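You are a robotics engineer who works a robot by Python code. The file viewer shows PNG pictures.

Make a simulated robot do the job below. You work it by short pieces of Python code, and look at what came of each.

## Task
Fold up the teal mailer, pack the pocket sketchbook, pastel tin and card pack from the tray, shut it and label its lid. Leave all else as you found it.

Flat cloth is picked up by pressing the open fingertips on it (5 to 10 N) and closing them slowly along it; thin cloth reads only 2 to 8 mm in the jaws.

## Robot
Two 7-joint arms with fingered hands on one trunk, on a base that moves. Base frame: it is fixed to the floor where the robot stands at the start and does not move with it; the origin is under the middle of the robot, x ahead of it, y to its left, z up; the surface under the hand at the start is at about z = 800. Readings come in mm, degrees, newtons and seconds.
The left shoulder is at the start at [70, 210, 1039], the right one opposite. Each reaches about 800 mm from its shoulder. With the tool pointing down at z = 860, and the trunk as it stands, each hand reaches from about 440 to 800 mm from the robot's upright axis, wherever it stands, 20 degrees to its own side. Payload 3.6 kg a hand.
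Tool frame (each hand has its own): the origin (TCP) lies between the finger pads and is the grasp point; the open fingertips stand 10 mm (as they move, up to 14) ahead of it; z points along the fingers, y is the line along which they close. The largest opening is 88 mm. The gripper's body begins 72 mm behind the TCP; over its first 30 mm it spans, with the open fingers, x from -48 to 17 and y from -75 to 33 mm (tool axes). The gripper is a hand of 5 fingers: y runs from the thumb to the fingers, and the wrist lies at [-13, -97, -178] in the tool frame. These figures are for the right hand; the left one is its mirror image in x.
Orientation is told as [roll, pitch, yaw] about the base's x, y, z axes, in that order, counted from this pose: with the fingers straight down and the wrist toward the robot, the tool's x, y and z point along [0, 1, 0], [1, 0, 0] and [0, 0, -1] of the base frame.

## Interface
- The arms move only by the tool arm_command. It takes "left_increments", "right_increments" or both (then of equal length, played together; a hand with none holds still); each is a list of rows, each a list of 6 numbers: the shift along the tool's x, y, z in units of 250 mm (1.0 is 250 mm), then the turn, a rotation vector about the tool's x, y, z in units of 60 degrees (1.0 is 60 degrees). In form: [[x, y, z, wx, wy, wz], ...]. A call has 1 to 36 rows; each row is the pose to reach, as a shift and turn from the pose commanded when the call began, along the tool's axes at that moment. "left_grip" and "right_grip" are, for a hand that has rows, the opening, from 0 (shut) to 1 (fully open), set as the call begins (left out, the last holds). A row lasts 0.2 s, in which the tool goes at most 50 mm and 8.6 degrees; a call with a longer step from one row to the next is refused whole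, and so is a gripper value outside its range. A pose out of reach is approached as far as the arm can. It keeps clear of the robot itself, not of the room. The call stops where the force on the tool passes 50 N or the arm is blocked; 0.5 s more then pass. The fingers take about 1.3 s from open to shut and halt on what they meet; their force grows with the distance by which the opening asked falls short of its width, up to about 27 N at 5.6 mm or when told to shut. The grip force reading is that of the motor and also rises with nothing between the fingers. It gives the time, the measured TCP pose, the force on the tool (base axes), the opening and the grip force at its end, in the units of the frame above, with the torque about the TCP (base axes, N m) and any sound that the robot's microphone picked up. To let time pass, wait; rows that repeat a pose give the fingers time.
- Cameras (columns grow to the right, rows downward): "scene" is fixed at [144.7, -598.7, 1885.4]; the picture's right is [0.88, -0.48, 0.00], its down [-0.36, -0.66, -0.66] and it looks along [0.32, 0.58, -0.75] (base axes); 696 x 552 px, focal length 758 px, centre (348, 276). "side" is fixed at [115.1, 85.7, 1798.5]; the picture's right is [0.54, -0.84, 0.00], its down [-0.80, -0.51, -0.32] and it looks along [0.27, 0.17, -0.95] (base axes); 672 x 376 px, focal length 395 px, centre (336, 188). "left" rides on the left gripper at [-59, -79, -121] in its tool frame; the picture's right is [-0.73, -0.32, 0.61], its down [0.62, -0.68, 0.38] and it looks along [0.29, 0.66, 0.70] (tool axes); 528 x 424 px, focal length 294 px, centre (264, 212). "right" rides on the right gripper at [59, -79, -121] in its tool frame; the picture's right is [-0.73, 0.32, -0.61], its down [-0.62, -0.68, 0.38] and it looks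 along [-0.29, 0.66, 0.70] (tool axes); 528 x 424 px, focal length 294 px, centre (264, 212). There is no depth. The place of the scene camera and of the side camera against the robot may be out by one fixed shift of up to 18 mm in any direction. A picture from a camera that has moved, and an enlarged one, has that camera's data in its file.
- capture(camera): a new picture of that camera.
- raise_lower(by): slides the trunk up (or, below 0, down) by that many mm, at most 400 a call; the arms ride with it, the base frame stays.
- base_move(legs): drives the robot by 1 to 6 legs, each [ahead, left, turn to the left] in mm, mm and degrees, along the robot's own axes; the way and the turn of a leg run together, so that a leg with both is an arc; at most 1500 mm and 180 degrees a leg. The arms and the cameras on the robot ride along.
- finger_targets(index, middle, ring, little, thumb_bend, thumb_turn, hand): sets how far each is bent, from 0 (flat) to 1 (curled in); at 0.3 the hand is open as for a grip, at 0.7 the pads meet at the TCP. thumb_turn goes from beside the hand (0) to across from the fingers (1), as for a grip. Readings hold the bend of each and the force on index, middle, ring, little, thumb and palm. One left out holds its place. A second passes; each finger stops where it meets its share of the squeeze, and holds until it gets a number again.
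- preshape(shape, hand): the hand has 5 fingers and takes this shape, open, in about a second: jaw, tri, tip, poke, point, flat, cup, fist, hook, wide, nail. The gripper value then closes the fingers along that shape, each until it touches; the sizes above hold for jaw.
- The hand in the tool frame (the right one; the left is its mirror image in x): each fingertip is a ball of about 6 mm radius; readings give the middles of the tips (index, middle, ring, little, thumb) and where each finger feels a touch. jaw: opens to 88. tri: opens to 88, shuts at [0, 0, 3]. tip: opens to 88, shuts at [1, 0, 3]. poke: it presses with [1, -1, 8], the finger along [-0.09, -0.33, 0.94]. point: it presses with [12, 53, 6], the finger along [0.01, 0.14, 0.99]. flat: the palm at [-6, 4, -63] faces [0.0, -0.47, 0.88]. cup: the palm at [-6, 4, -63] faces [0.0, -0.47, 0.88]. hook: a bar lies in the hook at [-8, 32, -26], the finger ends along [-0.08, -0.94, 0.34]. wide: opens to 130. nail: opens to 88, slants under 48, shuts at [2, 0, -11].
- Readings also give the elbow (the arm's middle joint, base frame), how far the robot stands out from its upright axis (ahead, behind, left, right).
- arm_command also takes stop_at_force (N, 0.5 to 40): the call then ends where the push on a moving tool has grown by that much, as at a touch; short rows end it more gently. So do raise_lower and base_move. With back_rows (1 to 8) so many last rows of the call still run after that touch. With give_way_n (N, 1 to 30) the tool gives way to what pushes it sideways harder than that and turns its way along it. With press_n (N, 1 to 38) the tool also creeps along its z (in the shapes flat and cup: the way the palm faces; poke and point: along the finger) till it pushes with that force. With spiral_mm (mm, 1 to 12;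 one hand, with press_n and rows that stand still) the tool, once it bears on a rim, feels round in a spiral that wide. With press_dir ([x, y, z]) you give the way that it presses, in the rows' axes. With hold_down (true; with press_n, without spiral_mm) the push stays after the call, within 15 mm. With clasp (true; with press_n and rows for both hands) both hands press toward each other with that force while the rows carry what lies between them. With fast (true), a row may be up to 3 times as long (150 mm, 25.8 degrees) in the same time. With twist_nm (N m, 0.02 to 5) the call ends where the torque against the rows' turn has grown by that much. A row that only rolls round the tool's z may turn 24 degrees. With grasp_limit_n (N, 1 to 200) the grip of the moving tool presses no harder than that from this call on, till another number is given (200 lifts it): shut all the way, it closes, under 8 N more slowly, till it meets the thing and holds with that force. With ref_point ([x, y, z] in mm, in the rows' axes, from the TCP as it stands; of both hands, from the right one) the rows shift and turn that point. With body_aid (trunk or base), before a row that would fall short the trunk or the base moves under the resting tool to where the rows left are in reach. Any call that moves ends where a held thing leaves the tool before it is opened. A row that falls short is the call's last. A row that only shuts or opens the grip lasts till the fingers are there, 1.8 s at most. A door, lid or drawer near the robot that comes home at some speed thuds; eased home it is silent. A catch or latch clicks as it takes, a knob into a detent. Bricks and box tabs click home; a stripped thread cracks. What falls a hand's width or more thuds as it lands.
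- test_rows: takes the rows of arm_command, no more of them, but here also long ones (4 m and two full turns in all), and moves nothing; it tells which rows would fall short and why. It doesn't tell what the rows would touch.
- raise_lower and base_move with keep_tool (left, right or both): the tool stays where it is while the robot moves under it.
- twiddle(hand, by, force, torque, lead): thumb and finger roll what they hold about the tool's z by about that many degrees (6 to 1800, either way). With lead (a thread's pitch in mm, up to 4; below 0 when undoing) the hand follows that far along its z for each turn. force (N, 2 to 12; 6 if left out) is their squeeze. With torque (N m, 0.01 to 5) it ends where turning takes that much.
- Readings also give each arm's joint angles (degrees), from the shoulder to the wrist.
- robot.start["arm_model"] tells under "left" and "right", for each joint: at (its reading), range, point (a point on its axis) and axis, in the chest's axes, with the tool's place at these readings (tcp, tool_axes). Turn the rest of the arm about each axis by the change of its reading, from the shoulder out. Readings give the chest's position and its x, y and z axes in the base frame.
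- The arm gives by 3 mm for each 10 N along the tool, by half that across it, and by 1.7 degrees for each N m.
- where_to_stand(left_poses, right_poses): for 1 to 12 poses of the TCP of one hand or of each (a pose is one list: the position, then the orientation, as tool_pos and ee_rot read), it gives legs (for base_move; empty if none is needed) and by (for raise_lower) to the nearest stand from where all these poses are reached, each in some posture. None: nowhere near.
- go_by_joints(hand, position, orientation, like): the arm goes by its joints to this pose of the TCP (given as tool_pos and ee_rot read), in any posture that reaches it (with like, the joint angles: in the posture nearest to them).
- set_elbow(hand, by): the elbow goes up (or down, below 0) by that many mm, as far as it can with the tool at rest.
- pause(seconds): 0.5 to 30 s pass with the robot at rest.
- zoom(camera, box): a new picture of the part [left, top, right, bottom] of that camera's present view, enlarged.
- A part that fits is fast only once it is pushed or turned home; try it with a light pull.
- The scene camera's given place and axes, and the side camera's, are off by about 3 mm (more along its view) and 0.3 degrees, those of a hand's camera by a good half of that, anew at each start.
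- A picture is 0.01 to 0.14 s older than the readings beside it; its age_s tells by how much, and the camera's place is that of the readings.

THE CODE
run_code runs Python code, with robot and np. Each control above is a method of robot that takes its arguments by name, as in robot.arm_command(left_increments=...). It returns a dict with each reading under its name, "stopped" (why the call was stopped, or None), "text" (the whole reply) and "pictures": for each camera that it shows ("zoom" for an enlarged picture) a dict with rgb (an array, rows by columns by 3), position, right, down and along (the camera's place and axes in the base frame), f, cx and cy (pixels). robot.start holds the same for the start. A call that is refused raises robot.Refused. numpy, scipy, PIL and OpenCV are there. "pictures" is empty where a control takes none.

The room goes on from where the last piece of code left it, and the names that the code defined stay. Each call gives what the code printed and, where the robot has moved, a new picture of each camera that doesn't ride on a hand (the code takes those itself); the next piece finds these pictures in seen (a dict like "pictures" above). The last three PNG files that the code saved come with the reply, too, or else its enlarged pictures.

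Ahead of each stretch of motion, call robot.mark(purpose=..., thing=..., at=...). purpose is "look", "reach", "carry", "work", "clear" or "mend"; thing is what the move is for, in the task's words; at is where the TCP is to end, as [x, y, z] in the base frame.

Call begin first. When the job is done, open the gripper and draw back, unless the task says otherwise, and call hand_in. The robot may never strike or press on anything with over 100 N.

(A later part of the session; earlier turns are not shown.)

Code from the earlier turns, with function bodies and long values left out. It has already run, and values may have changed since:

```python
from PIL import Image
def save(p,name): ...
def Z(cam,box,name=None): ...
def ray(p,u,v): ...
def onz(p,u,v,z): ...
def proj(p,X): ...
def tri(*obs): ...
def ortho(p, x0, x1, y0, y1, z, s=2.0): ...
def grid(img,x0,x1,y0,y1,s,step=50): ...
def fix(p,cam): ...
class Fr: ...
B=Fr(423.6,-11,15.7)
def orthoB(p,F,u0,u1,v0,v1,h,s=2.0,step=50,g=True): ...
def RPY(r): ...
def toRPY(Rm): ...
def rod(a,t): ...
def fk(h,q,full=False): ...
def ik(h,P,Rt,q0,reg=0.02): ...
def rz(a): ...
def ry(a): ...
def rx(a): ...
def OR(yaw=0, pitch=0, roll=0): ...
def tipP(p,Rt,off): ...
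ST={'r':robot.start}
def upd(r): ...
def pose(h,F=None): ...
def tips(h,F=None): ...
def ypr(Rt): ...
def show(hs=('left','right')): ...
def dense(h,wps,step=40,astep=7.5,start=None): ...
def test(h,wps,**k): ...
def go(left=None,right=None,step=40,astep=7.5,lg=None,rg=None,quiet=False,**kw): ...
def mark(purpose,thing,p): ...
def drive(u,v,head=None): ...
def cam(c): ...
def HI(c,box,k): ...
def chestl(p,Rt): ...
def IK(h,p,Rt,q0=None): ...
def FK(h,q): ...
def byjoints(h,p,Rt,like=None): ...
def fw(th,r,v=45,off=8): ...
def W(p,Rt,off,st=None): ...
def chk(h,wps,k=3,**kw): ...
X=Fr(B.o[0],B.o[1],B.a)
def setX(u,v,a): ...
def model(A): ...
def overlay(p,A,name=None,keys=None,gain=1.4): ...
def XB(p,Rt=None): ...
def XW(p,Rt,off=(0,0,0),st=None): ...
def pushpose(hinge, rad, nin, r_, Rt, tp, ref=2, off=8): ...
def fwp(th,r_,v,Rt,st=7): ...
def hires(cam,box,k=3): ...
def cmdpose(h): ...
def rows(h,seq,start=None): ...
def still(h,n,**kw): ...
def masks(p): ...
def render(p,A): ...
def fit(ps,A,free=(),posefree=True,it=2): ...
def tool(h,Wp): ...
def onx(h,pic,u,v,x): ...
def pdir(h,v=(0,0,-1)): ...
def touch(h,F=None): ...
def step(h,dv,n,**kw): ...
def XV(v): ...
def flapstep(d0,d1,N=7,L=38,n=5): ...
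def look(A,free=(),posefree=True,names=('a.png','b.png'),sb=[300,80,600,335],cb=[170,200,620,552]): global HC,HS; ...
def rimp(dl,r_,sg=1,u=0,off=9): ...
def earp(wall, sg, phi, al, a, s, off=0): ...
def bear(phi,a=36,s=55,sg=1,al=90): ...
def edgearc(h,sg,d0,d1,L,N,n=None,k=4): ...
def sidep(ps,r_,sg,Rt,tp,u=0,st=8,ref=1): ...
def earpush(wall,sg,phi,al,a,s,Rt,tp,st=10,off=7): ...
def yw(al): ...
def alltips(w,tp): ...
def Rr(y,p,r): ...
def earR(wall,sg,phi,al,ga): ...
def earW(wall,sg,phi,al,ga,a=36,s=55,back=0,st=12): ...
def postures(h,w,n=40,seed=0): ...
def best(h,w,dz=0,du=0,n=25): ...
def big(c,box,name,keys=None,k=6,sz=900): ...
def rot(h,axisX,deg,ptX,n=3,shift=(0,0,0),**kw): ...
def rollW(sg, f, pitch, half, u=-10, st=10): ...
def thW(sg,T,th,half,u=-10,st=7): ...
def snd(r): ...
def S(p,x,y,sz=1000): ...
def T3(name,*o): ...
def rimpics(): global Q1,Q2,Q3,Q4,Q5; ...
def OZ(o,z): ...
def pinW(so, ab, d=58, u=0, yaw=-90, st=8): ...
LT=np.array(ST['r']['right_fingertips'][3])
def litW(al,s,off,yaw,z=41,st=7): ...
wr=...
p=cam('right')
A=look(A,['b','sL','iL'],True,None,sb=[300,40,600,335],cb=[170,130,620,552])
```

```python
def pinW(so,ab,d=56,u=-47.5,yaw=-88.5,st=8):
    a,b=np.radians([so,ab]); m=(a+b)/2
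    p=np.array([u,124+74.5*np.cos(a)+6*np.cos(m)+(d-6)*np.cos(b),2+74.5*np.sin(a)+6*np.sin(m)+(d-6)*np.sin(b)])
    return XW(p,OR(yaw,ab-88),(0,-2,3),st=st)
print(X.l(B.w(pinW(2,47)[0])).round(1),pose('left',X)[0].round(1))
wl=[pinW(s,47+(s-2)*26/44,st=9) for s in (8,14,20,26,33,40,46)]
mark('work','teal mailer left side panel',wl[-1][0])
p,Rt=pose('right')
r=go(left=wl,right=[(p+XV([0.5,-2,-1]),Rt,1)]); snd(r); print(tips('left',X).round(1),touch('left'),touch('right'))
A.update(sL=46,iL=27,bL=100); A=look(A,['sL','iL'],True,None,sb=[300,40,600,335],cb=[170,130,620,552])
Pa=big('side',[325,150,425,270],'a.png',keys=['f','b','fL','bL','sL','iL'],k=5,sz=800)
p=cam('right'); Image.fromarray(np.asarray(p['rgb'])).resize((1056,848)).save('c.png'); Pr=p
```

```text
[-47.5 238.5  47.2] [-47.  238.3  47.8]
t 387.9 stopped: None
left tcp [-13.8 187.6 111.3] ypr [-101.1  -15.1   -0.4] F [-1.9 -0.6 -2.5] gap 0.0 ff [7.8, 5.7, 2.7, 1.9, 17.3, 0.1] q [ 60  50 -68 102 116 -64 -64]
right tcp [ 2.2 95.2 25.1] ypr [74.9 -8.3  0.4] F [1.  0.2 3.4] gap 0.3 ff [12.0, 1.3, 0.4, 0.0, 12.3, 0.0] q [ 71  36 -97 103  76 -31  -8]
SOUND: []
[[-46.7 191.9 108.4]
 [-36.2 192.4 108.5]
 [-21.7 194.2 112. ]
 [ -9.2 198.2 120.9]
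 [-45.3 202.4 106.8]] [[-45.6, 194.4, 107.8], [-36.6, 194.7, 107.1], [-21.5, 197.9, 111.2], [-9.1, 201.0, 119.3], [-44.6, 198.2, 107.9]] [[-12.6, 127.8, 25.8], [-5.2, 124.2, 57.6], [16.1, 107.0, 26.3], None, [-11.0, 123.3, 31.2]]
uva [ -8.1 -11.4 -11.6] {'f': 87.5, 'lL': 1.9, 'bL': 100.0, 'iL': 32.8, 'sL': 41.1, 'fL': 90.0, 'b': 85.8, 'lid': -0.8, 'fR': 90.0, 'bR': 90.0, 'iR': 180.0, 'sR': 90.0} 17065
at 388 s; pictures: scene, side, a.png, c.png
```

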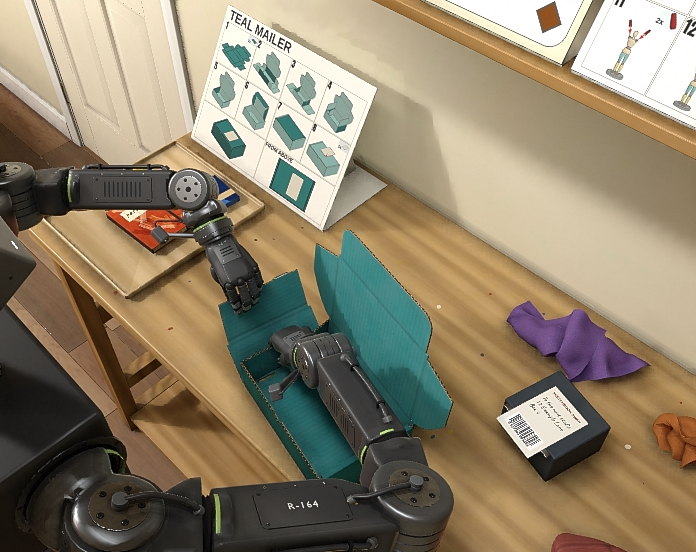

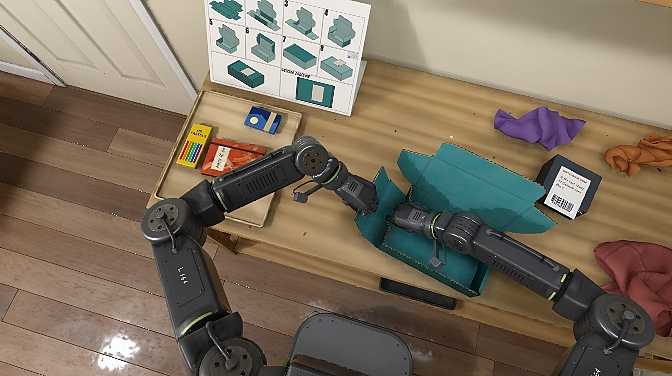

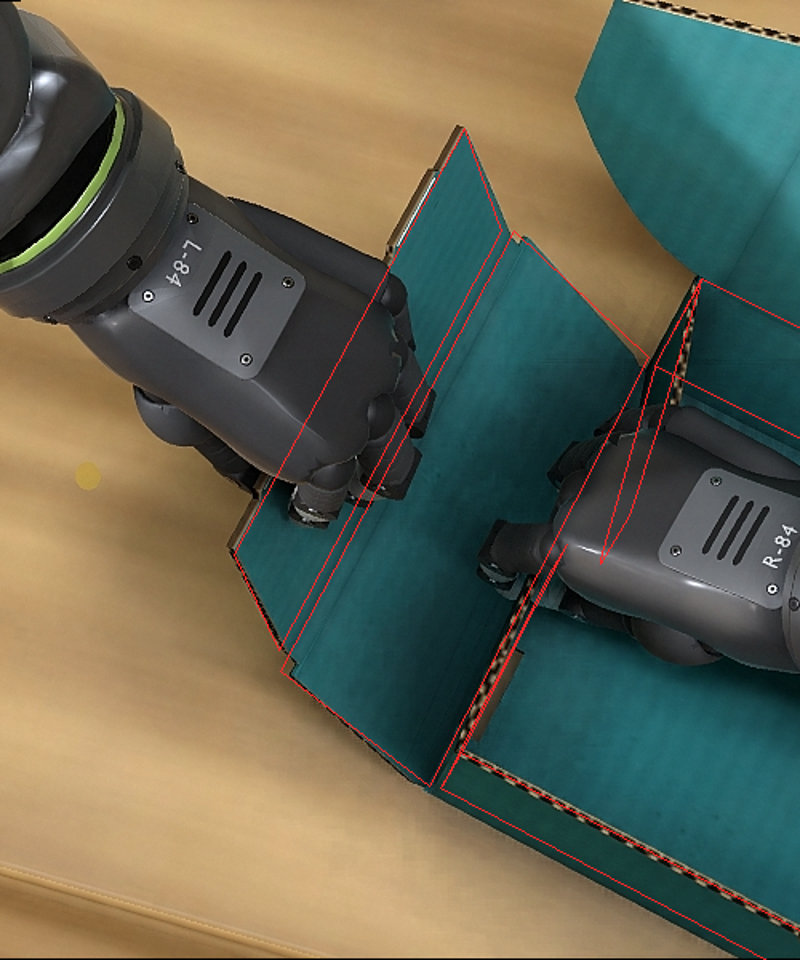

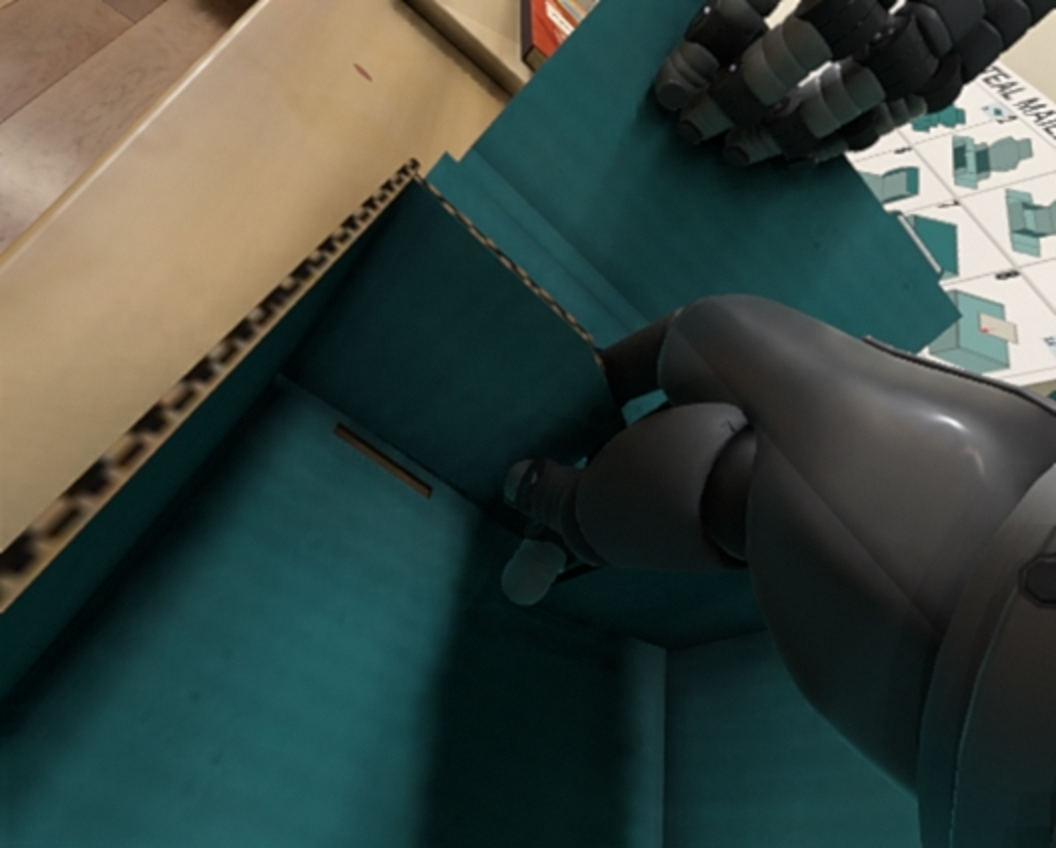

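```python
p,Rt=pose('right')
w1=[(p+[0,0,6],Rt,3),(p+XV([0,-5,50]),Rt,15),(p+XV([0,-12,68]),Rt,18)]
w2=[XB([-5,50,95],OR(80,-6))+(30,),XB([-5,-15,60],OR(72,-4))+(30,),XB([-5,-20,17],OR(70,-4))+(15,)]
test('right',w1+w2)
mark('clear','teal mailer left ears',w1[-1][0])
r=go(right=w1,rg=0.42); snd(r)
if not r.get('stopped'):
    mark('reach','teal mailer floor',w2[-1][0])
    r=go(right=w2,rg=0)
    r=still('right',4,press_n=22,hold_down=True,press_dir=pdir('right')); print(tips('right',X).round(1)); show(('left',))
A.update(bL=86,fL=86); A=look(A,['sL','iL','bL','fL'],True,None,sb=[300,40,600,335],cb=[170,130,620,552])
Pa=big('side',[325,150,425,270],'a.png',keys=['f','b','fL','bL','sL','iL'],k=5,sz=800)
p=cam('right'); Image.fromarray(np.asarray(p['rgb'])).resize((1056,848)).save('c.png'); Pr=p
```

```text
right 15 every row is in reach
right fingertips at the last pose, as now bent (base frame): [[418.0, -21.0, 816.0], [421.0, -55.0, 816.0], [440.0, -45.0, 819.0], [453.0, -41.0, 828.0], [418.0, -30.0, 821.0]]
t 390.0 stopped: None
right tcp [-2.1 82.6 92.4] ypr [75.2 -8.1  0.3] F [0.7 1.3 0.1] gap 41.0 ff [0.0, 0.0, 0.0, 0.1, 0.0, 0.0] q [ 77  41 -93 111  81 -38  -6]
SOUND: []
t 393.5 stopped: stopped in row 8 (right hand): the held thing left the tool; the commanded pose is now the measured one
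right tcp [-15.1 -28.3  19.8] ypr [58.7 -4.2  0. ] F [ 0.2 -0.2  2.6] gap 2.8 ff [0.1, 0.0, 0.1, 0.0, 0.1, 0.0] q [ 68  57 -98 117  60 -32  10]
t 394.2 stopped: stopped in row 1 (right hand): the held thing left the tool; the commanded pose is now the measured one
right tcp [-16.3 -29.2  19.1] ypr [58.7 -4.3  0. ] F [0.6 0.9 3.6] gap 0.0 ff [3.0, 0.0, 0.1, 0.1, 0.0, 0.1] q [ 68  57 -97 117  60 -32  10]
[[ -3.2  -2.3  16.2]
 [  3.9 -21.5  16.1]
 [ 17.8 -23.5  18.8]
 [ 30.  -27.6  29.4]
 [ -5.4 -17.9  17. ]]
t 394.2 stopped: stopped in row 1 (right hand): the held thing left the tool; the commanded pose is now the measured one
left tcp [-14.2 188.5 112.6] ypr [-101.3  -15.    -0.1] F [-1.2  0.8 -1.4] gap 0.0 ff [8.1, 7.5, 1.2, 1.3, 17.8, 0.0] q [ 59  50 -68 102 116 -64 -65]
uva [ 11.4 -24.2  -7. ] {'f': 87.5, 'lL': 1.9, 'bL': 78.9, 'iL': 38.4, 'sL': 28.5, 'fL': 98.1, 'b': 85.8, 'lid': -0.8, 'fR': 90.0, 'bR': 90.0, 'iR': 180.0, 'sR': 90.0} 21727
at 394 s; pictures: scene, side, a.png, c.png
```

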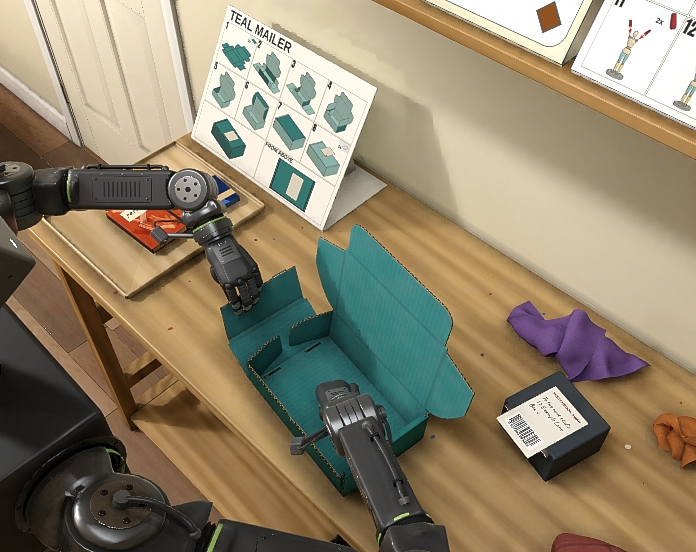

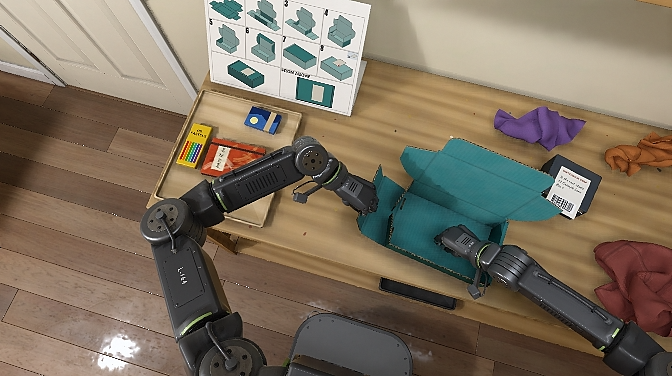

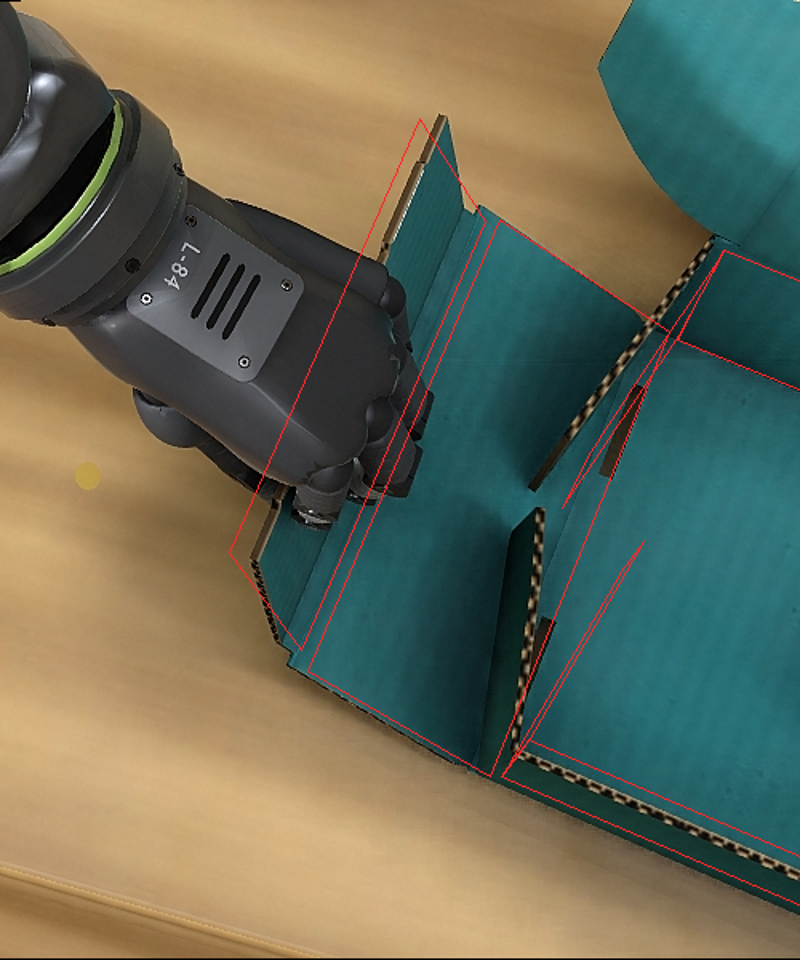

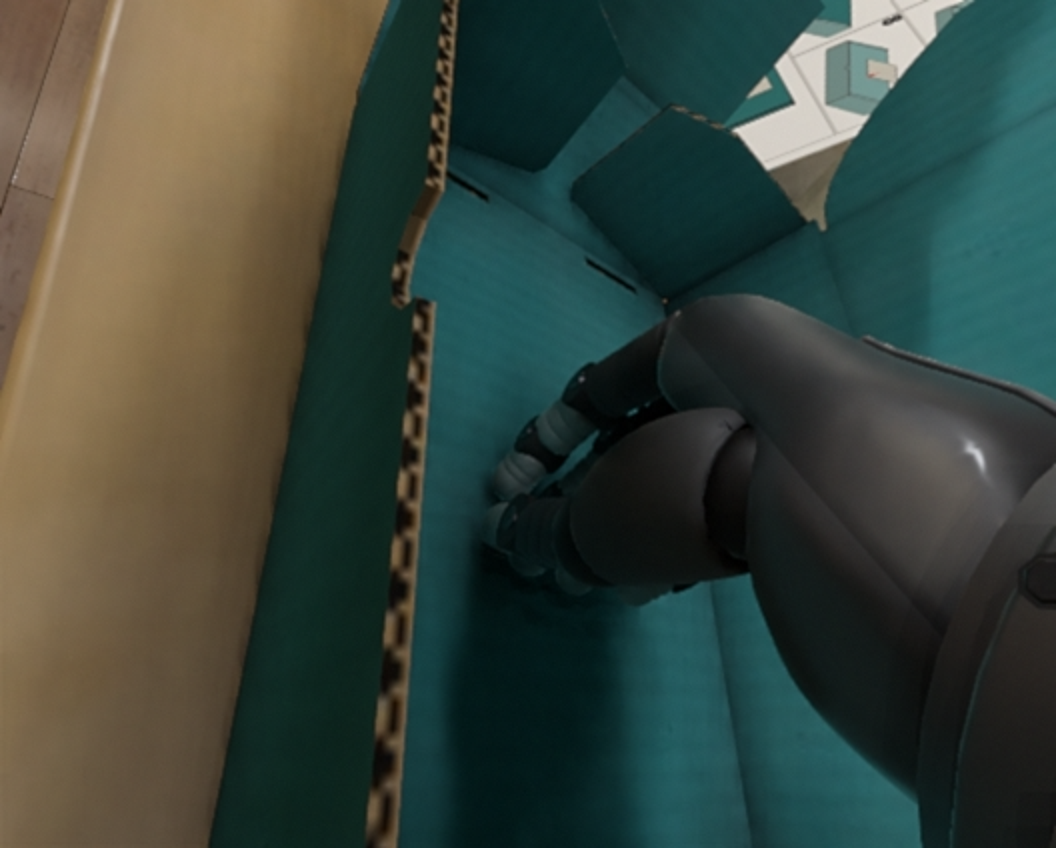

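```python
Pa=big('side',[345,155,415,255],'a.png',k=6,sz=800)
Pb=big('scene',[210,255,350,400],'b.png',k=5,sz=1120)
Pr=big('right',[200,0,380,160],'c.png',k=3,sz=900)
```

```text
at 394 s; pictures: a.png, b.png, c.png
```

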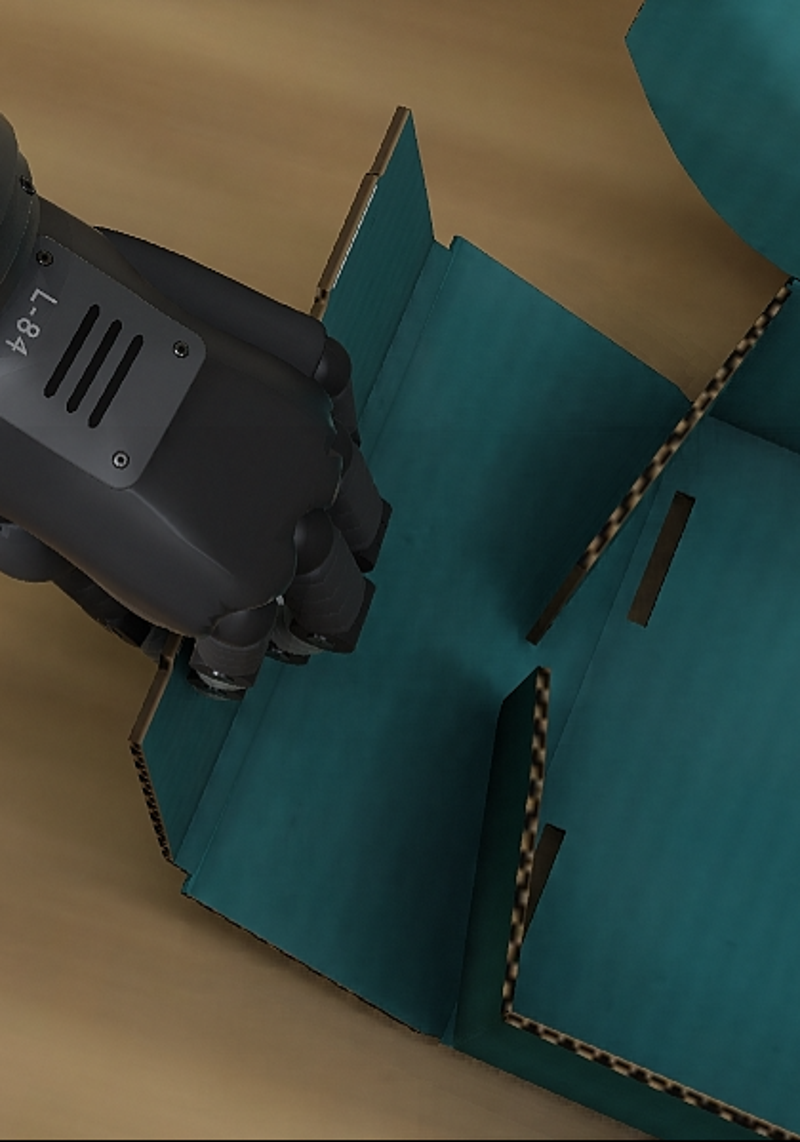

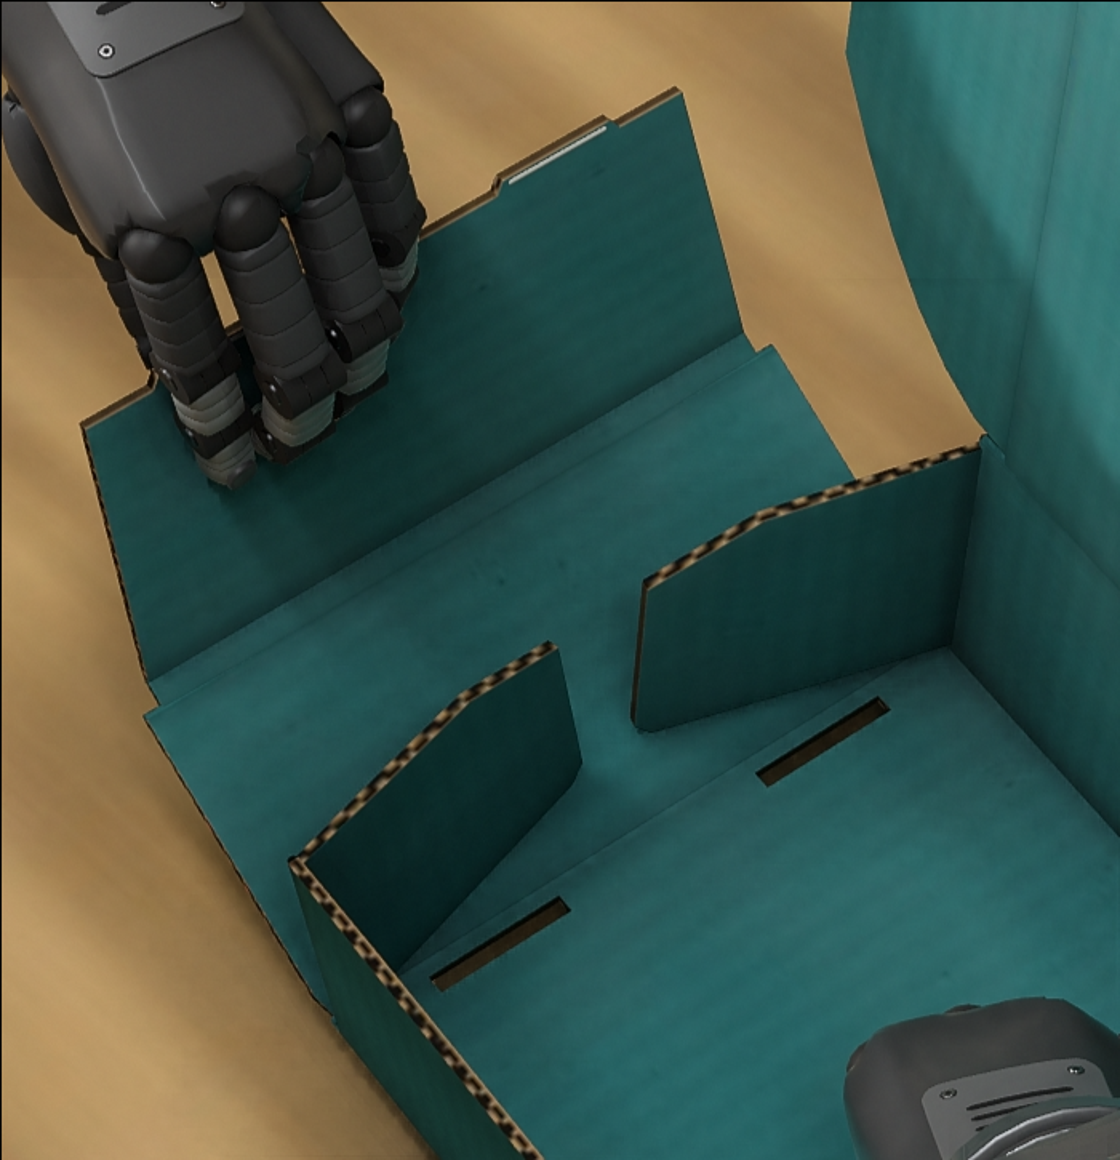

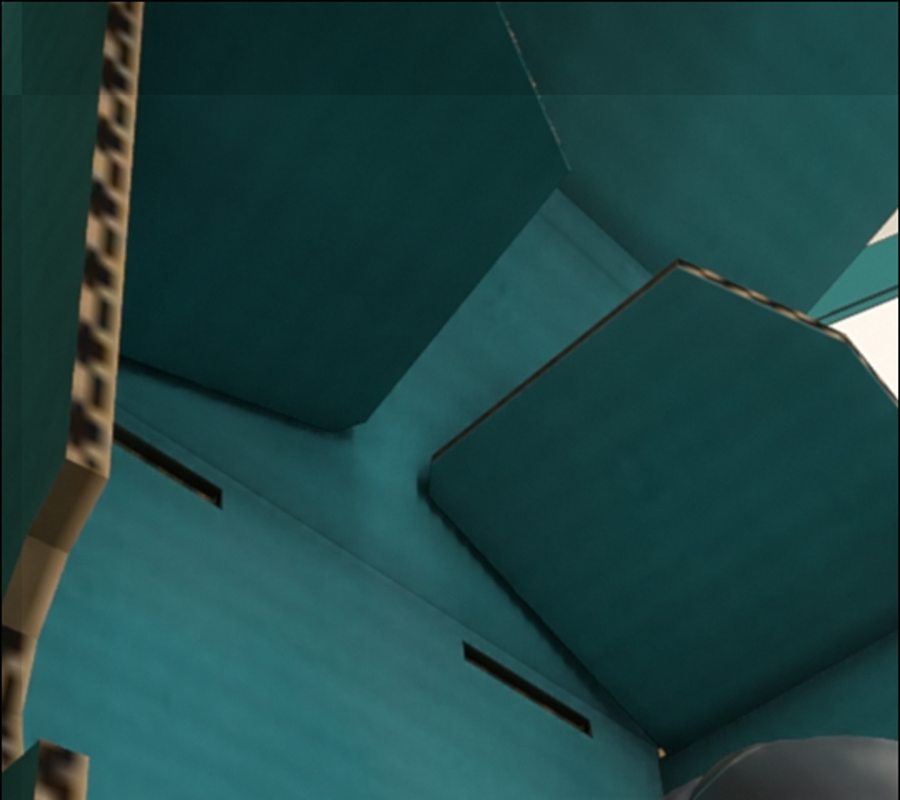

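```python
a_=lambda x,y:S(Pa,x,y,800); b_=lambda x,y:S(Pb,x,y,1120)
pts={}
for n,(p1,p2) in dict(edgeF=((135,741),(84,428)),edgeB=((404,108),(679,91)),rimF=((182,892),(145,717)),rimB=((457,236),(772,346)),creaseF=((445,1043),(332,1018)),cornerF=((508,1017),(294,861)),cornerB=((793,279),(983,438)),earF=((543,669),(551,645)),earB=((582,568),(647,581)),slotB1=((694,497),(889,711)),slotB0=((644,627),(767,786)),slotF1=((565,831),(571,910))).items():
    pts[n]=T3(n,a_(*p1),b_(*p2))
print(tips('left',X).round(1))
```

```text
edgeF [-78.1 213.6 126.5] [0.8 0.8]
edgeB [ 69.  214.9 127.6] [0.8 0.8]
rimF [-85.4 195.5  52.9] [0.4 0.4]
rimB [ 76.2 196.7  54.5] [0.6 0.6]
creaseF [-84.8 131.   16.6] [0.2 0.2]
cornerF [-90.2 123.8  87.1] [0.3 0.3]
cornerB [ 82.4 126.1  88.3] [0.9 0.9]
earF [-16.1 143.5  77.2] [0.5 0.5]
earB [  7.8 144.   78.8] [0.1 0.1]
slotB1 [ 54.6 125.1  15. ] [0.6 0.6]
slotB0 [ 21.5 124.6  15.6] [0.2 0.2]
slotF1 [-29.6 124.   15.2] [0.3 0.3]
[[-53.4 204.8 110.3]
 [-41.7 204.2 110.5]
 [-29.  203.8 113.6]
 [-14.7 206.7 122.7]
 [-49.9 214.  109. ]]
at 394 s; pictures: none, as the robot has not moved
```

```python
c=B.l(X.w([-4.3,8.5,0])); setX(c[0],c[1],X.uva[2]+0.6); print(X.uva)
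mark('work','teal mailer floor',pose('right')[0]-[0,0,7])
r=step('right',XV([0,3,0]),7,press_n=16,hold_down=True,press_dir=pdir('right')); print(tips('right',X).round(1)); show(('left',)); print(tips('left',X).round(1))
Pa=big('side',[345,155,415,255],'a.png',k=6,sz=600)
Pb=big('scene',[210,255,350,400],'b.png',k=5,sz=900)
```

```text
(np.float64(8.223303966477019), np.float64(-15.283361960428804), np.float64(-6.443141581014945))
t 396.3 stopped: None
right tcp [-15.5 -24.6  10.5] ypr [58.7 -4.3  0. ] F [ 0.4  3.5 10.4] gap 0.0 ff [18.3, 0.1, 0.0, 0.0, 0.0, 0.1] q [ 67  56 -97 116  58 -32  11]
[[-27.9 -11.1   9.6]
 [-16.8 -22.   11.9]
 [ -1.3 -19.4  11.3]
 [ 10.9 -23.6  20.8]
 [-14.4   4.   18.9]]
t 396.3 stopped: None
left tcp [-14.8 187.2 110.8] ypr [-101.3  -15.1   -0.1] F [-1.6 -2.6 -4.3] gap 0.0 ff [8.1, 7.5, 1.6, 1.1, 16.8, 0.0] q [ 59  50 -68 102 116 -64 -65]
[[-51.  194.8 108.1]
 [-36.9 195.1 108.9]
 [-21.7 194.3 111.2]
 [ -9.6 198.4 120.5]
 [-44.5 204.8 106.6]]
at 396 s; pictures: scene, side, a.png, b.png
```

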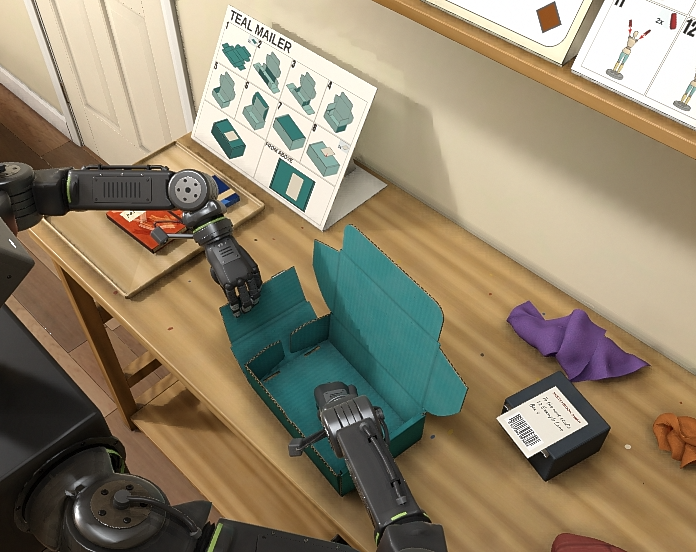

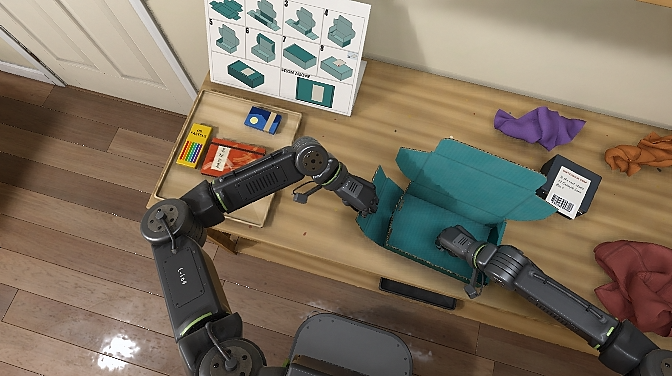

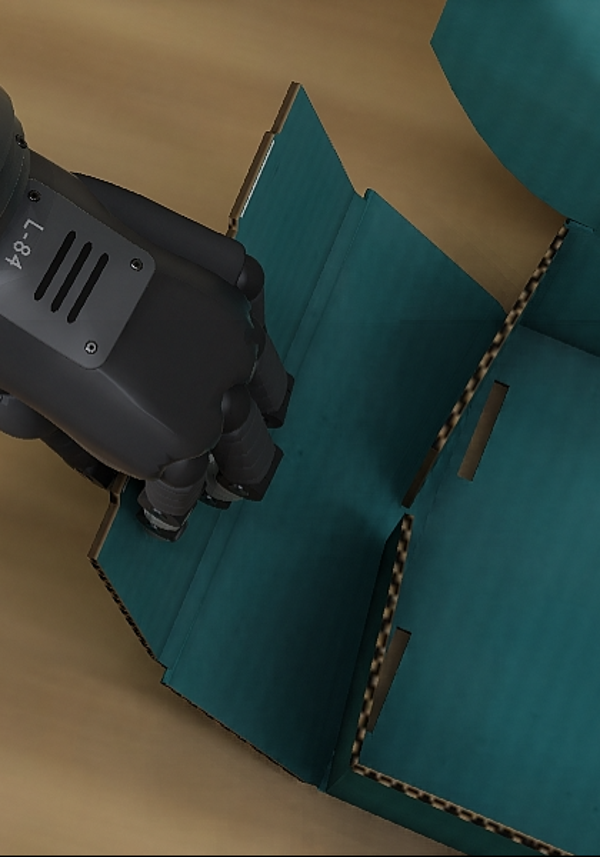

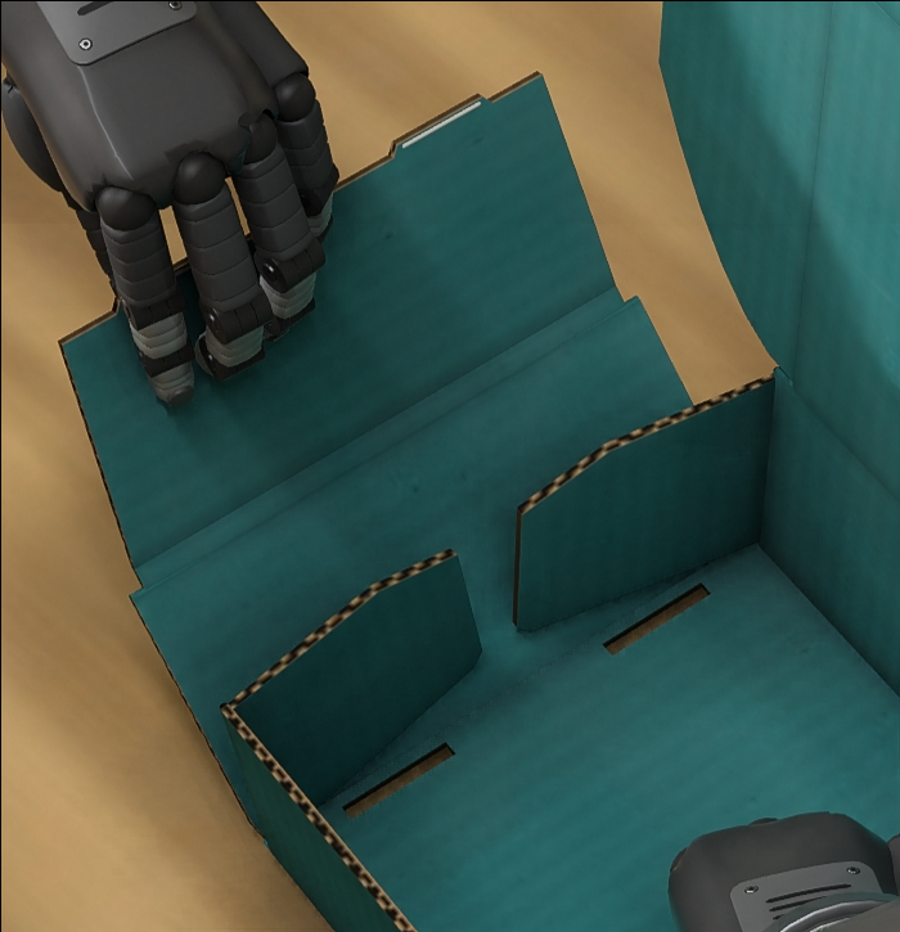

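```python
A.update(sL=40,iL=28,fL=82,bL=82); A=look(A,['sL','iL','bL','fL'],True,None,sb=[300,40,600,335],cb=[170,130,620,552])
print(pose('left',X)[0].round(1),np.round(ypr(pose('left',X)[1]),1),X.l(B.w(pinW(A['sL'],73)[0])).round(1))
pl=pose('left',X)[0]
wl=[pinW(s,73+(s-44)*35/46,u=pl[0],yaw=-94+4*(s-44)/46,st=10) for s in (50,58,66,74,82,89)]
test('left',wl); chk('left',wl); print([X.l(B.w(w[0])).round() for w in wl])
Pa=big('side',[325,150,425,270],'a.png',keys=['f','b','fL','bL','sL','iL'],k=5,sz=700)
```

```text
uva [  8.8 -15.3  -6.9] {'f': 87.5, 'lL': 1.9, 'bL': 85.2, 'iL': 30.8, 'sL': 40.6, 'fL': 82.9, 'b': 85.8, 'lid': -0.8, 'fR': 90.0, 'bR': 90.0, 'iR': 180.0, 'sR': 90.0} 15083
[-47.9 198.1 110.8] [-94.4 -15.1  -0.1] [-47.5 197.3 106.7]
left 12 every row is in reach
left fingertips at the last pose, as now bent (base frame): [[368.0, 73.0, 927.0], [382.0, 76.0, 928.0], [397.0, 78.0, 932.0], [409.0, 78.0, 942.0], [372.0, 83.0, 933.0]]
[-16. 180. 114.] [ 63.  50. -71. 102. 115. -62. -62.] 0.0
[-18. 158. 124.] [ 71.  46. -78. 106. 107. -62. -48.] 0.0
[-21. 135. 130.] [ 80.  40. -86. 107. 100. -63. -36.] 0.0
[-24. 111. 133.] [ 89.  31. -94. 106.  98. -64. -26.] 0.0
[array([-48., 184., 117.]), array([-48., 169., 124.]), array([-48., 154., 129.]), array([-48., 138., 132.]), array([-48., 121., 133.]), array([-48., 107., 132.])]
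at 396 s; pictures: scene, side, a.png
```

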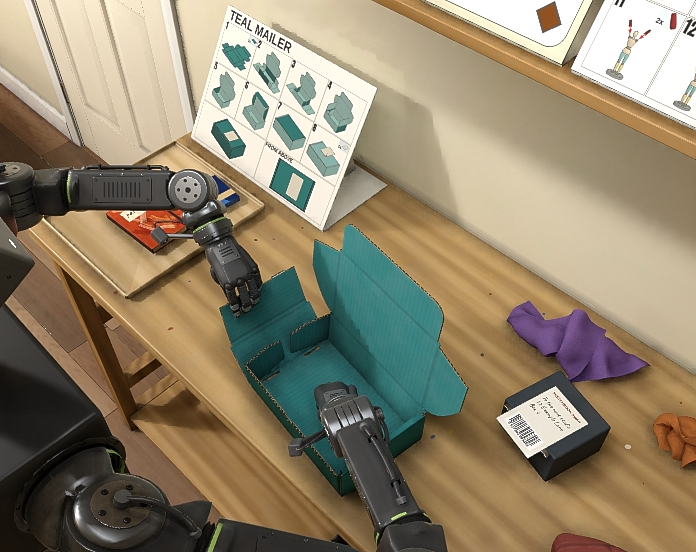

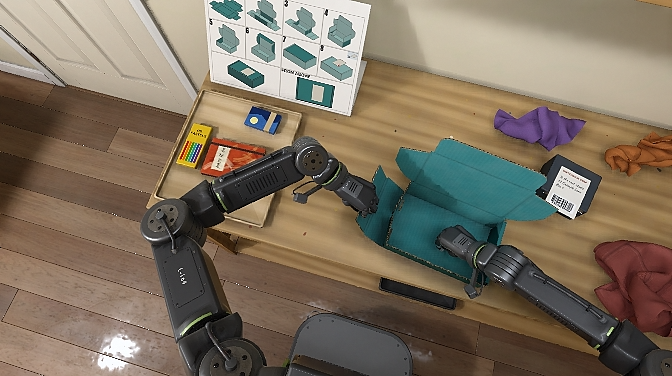

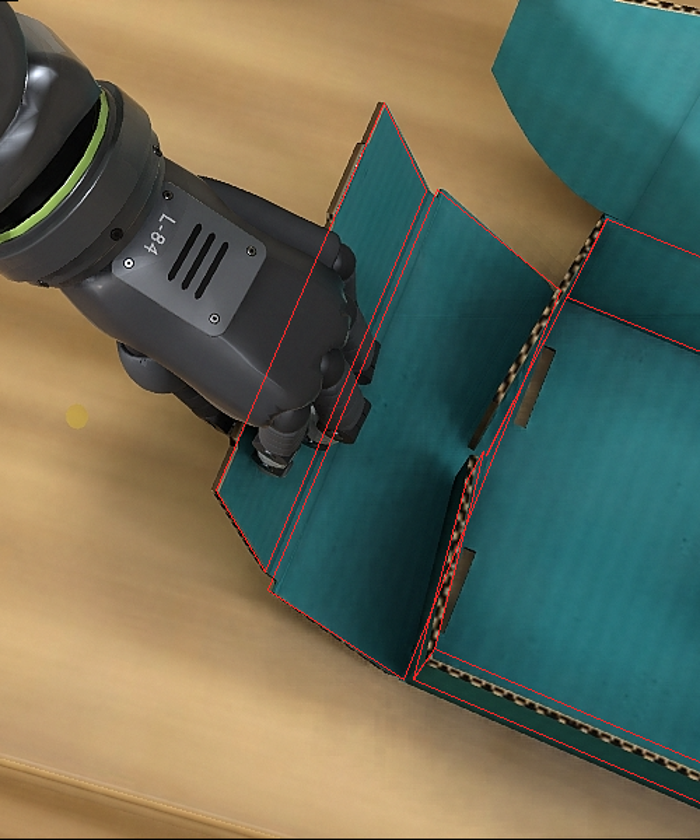

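```python
wl=[pinW(s,73+(s-44)*35/46,d=58,u=pl[0],yaw=-94+4*(s-44)/46,st=10) for s in (50,58,66,74,82,89)]
mark('work','teal mailer left side panel',wl[-1][0])
r=go(left=wl); snd(r); show(('right',)); print(tips('left',X).round(1))
A.update(sL=88,iL=20,fL=90,bL=90,f=85); A=look(A,['sL','iL'],True,None,sb=[300,40,600,335],cb=[170,130,620,552])
Pa=big('side',[345,150,445,270],'a.png',keys=['f','b','sL','iL'],k=5,sz=700)
Pb=big('scene',[210,235,370,420],'b.png',k=4,sz=900)
```

```text
t 399.3 stopped: None
left tcp [-25.7  96.1 133.6] ypr [-97.1  19.3  -0.1] F [-0.8  2.3 -7.3] gap 0.0 ff [7.0, 4.7, 1.5, 3.4, 16.7, 0.0] q [ 87  26 -92 104  92 -71 -20]
SOUND: []
t 399.3 stopped: None
right tcp [-13.8 -25.6  10.2] ypr [58.8 -4.3 -0.2] F [ 1.8  1.6 15.1] gap 0.0 ff [15.7, 0.2, 5.5, 0.0, 0.1, 0.1] q [ 66  55 -97 115  58 -31  10]
[[-55.3 105.8 130.1]
 [-38.4 105.6 131. ]
 [-25.  104.  133.1]
 [-11.8 103.2 143.2]
 [-47.6 115.  134.7]]
uva [  7.8 -15.5  -6.4] {'f': 85.0, 'lL': 1.9, 'bL': 90.0, 'iL': 22.0, 'sL': 87.9, 'fL': 90.0, 'b': 85.8, 'lid': -0.8, 'fR': 90.0, 'bR': 90.0, 'iR': 180.0, 'sR': 90.0} 13936
at 399 s; pictures: scene, side, a.png, b.png
```

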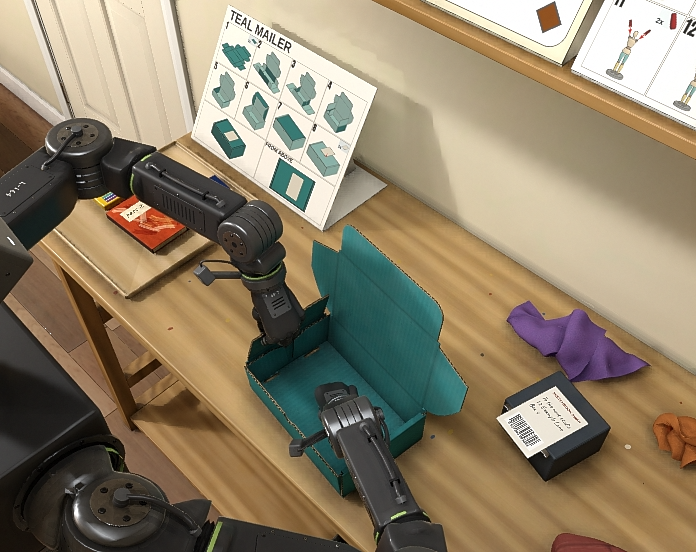

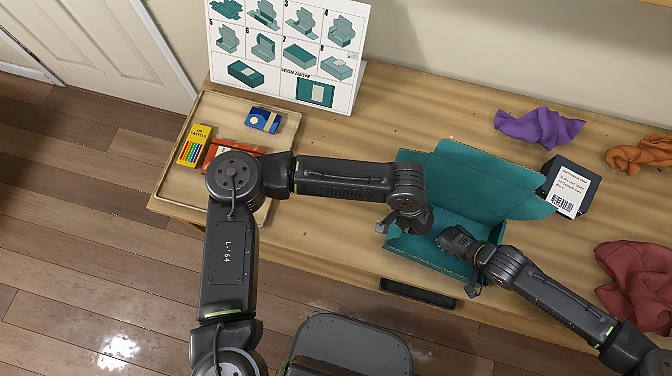

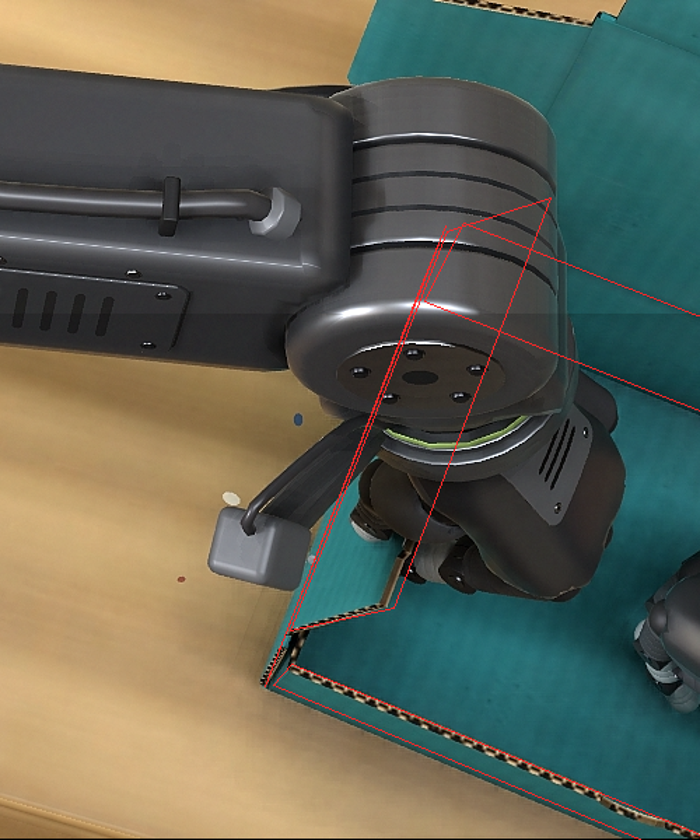

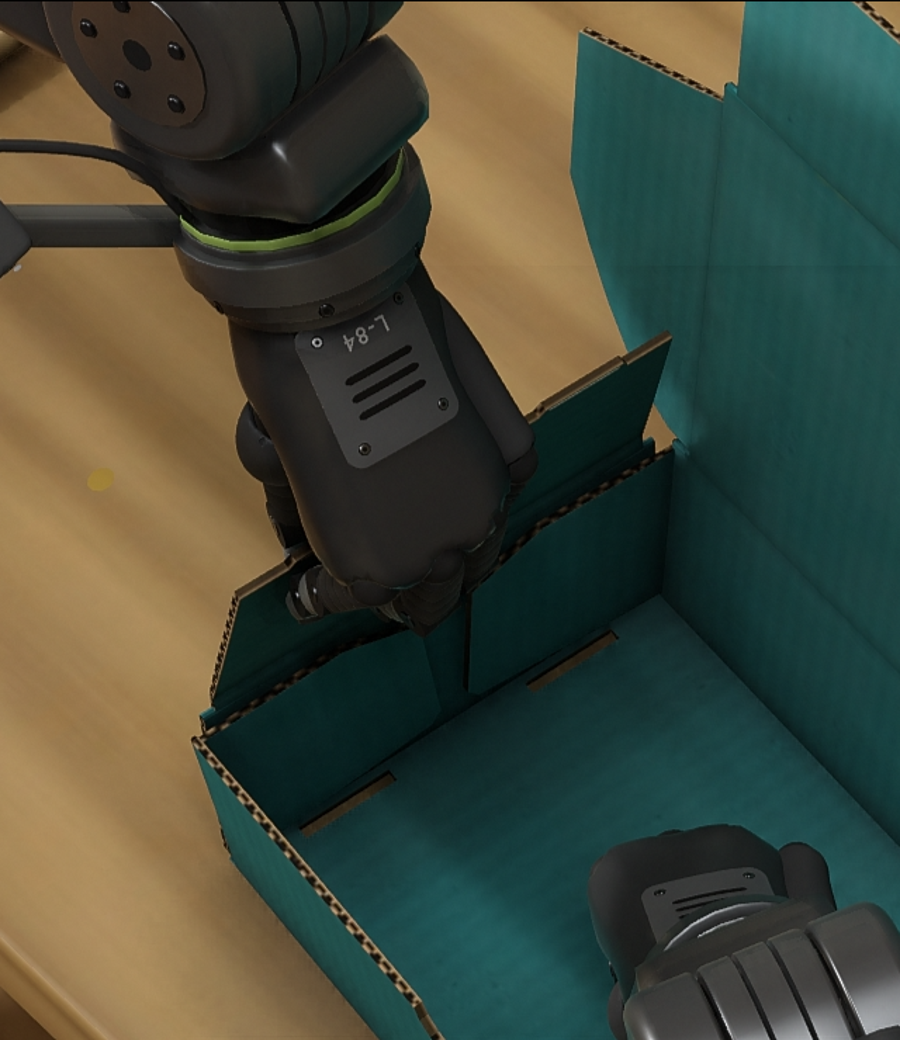

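```python
wl=[XB([-46,112,135],OR(-90,16))+(3,),XB([-35,140,140],OR(-90,5))+(20,),XB([-20,180,143],OR(-90,-14))+(25,),XB([-8,240,142],OR(-90,-28))+(25,)]
mark('reach','teal mailer left inner wall',wl[-1][0])
r=go(left=wl,lg=0.6); snd(r); show(('right',)); print(tips('left',X).round(1))
A.update(sL=45,iL=40,fL=83,bL=84); A=look(A,['sL','iL'],True,None,sb=[300,40,600,335],cb=[170,130,620,552])
Pa=big('side',[325,150,425,270],'a.png',keys=['f','b','sL','iL','fL','bL'],k=5,sz=700)
Pb=big('scene',[190,235,370,420],'b.png',k=4,sz=900,keys=['sL','iL'])
```

```text
t 402.5 stopped: None
left tcp [ 27.1 225.1 139.8] ypr [-96.7 -28.    0.5] F [-0.9 -0.5 -0.4] gap 51.5 ff [0.1, 0.0, 0.1, 0.0, 0.0, 0.1] q [ 61  53 -67  90 136 -65 -80]
SOUND: []
t 402.5 stopped: None
right tcp [-14.5 -24.7   8. ] ypr [58.8 -4.3 -0.3] F [ 1.2 -0.3 15. ] gap 0.0 ff [14.7, 0.7, 5.8, 0.1, 0.0, 0.0] q [ 67  56 -97 115  58 -31  10]
[[-13.  211.2 152.2]
 [  1.2 211.6 151.5]
 [ 15.4 213.  155.9]
 [ 28.1 216.1 165.3]
 [ -7.7 269.1 122.1]]
uva [  7.7 -14.4  -6.4] {'f': 85.0, 'lL': 1.9, 'bL': 84.0, 'iL': 65.2, 'sL': 28.2, 'fL': 83.0, 'b': 85.8, 'lid': -0.8, 'fR': 90.0, 'bR': 90.0, 'iR': 180.0, 'sR': 90.0} 15009
at 403 s; pictures: scene, side, a.png, b.png
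```

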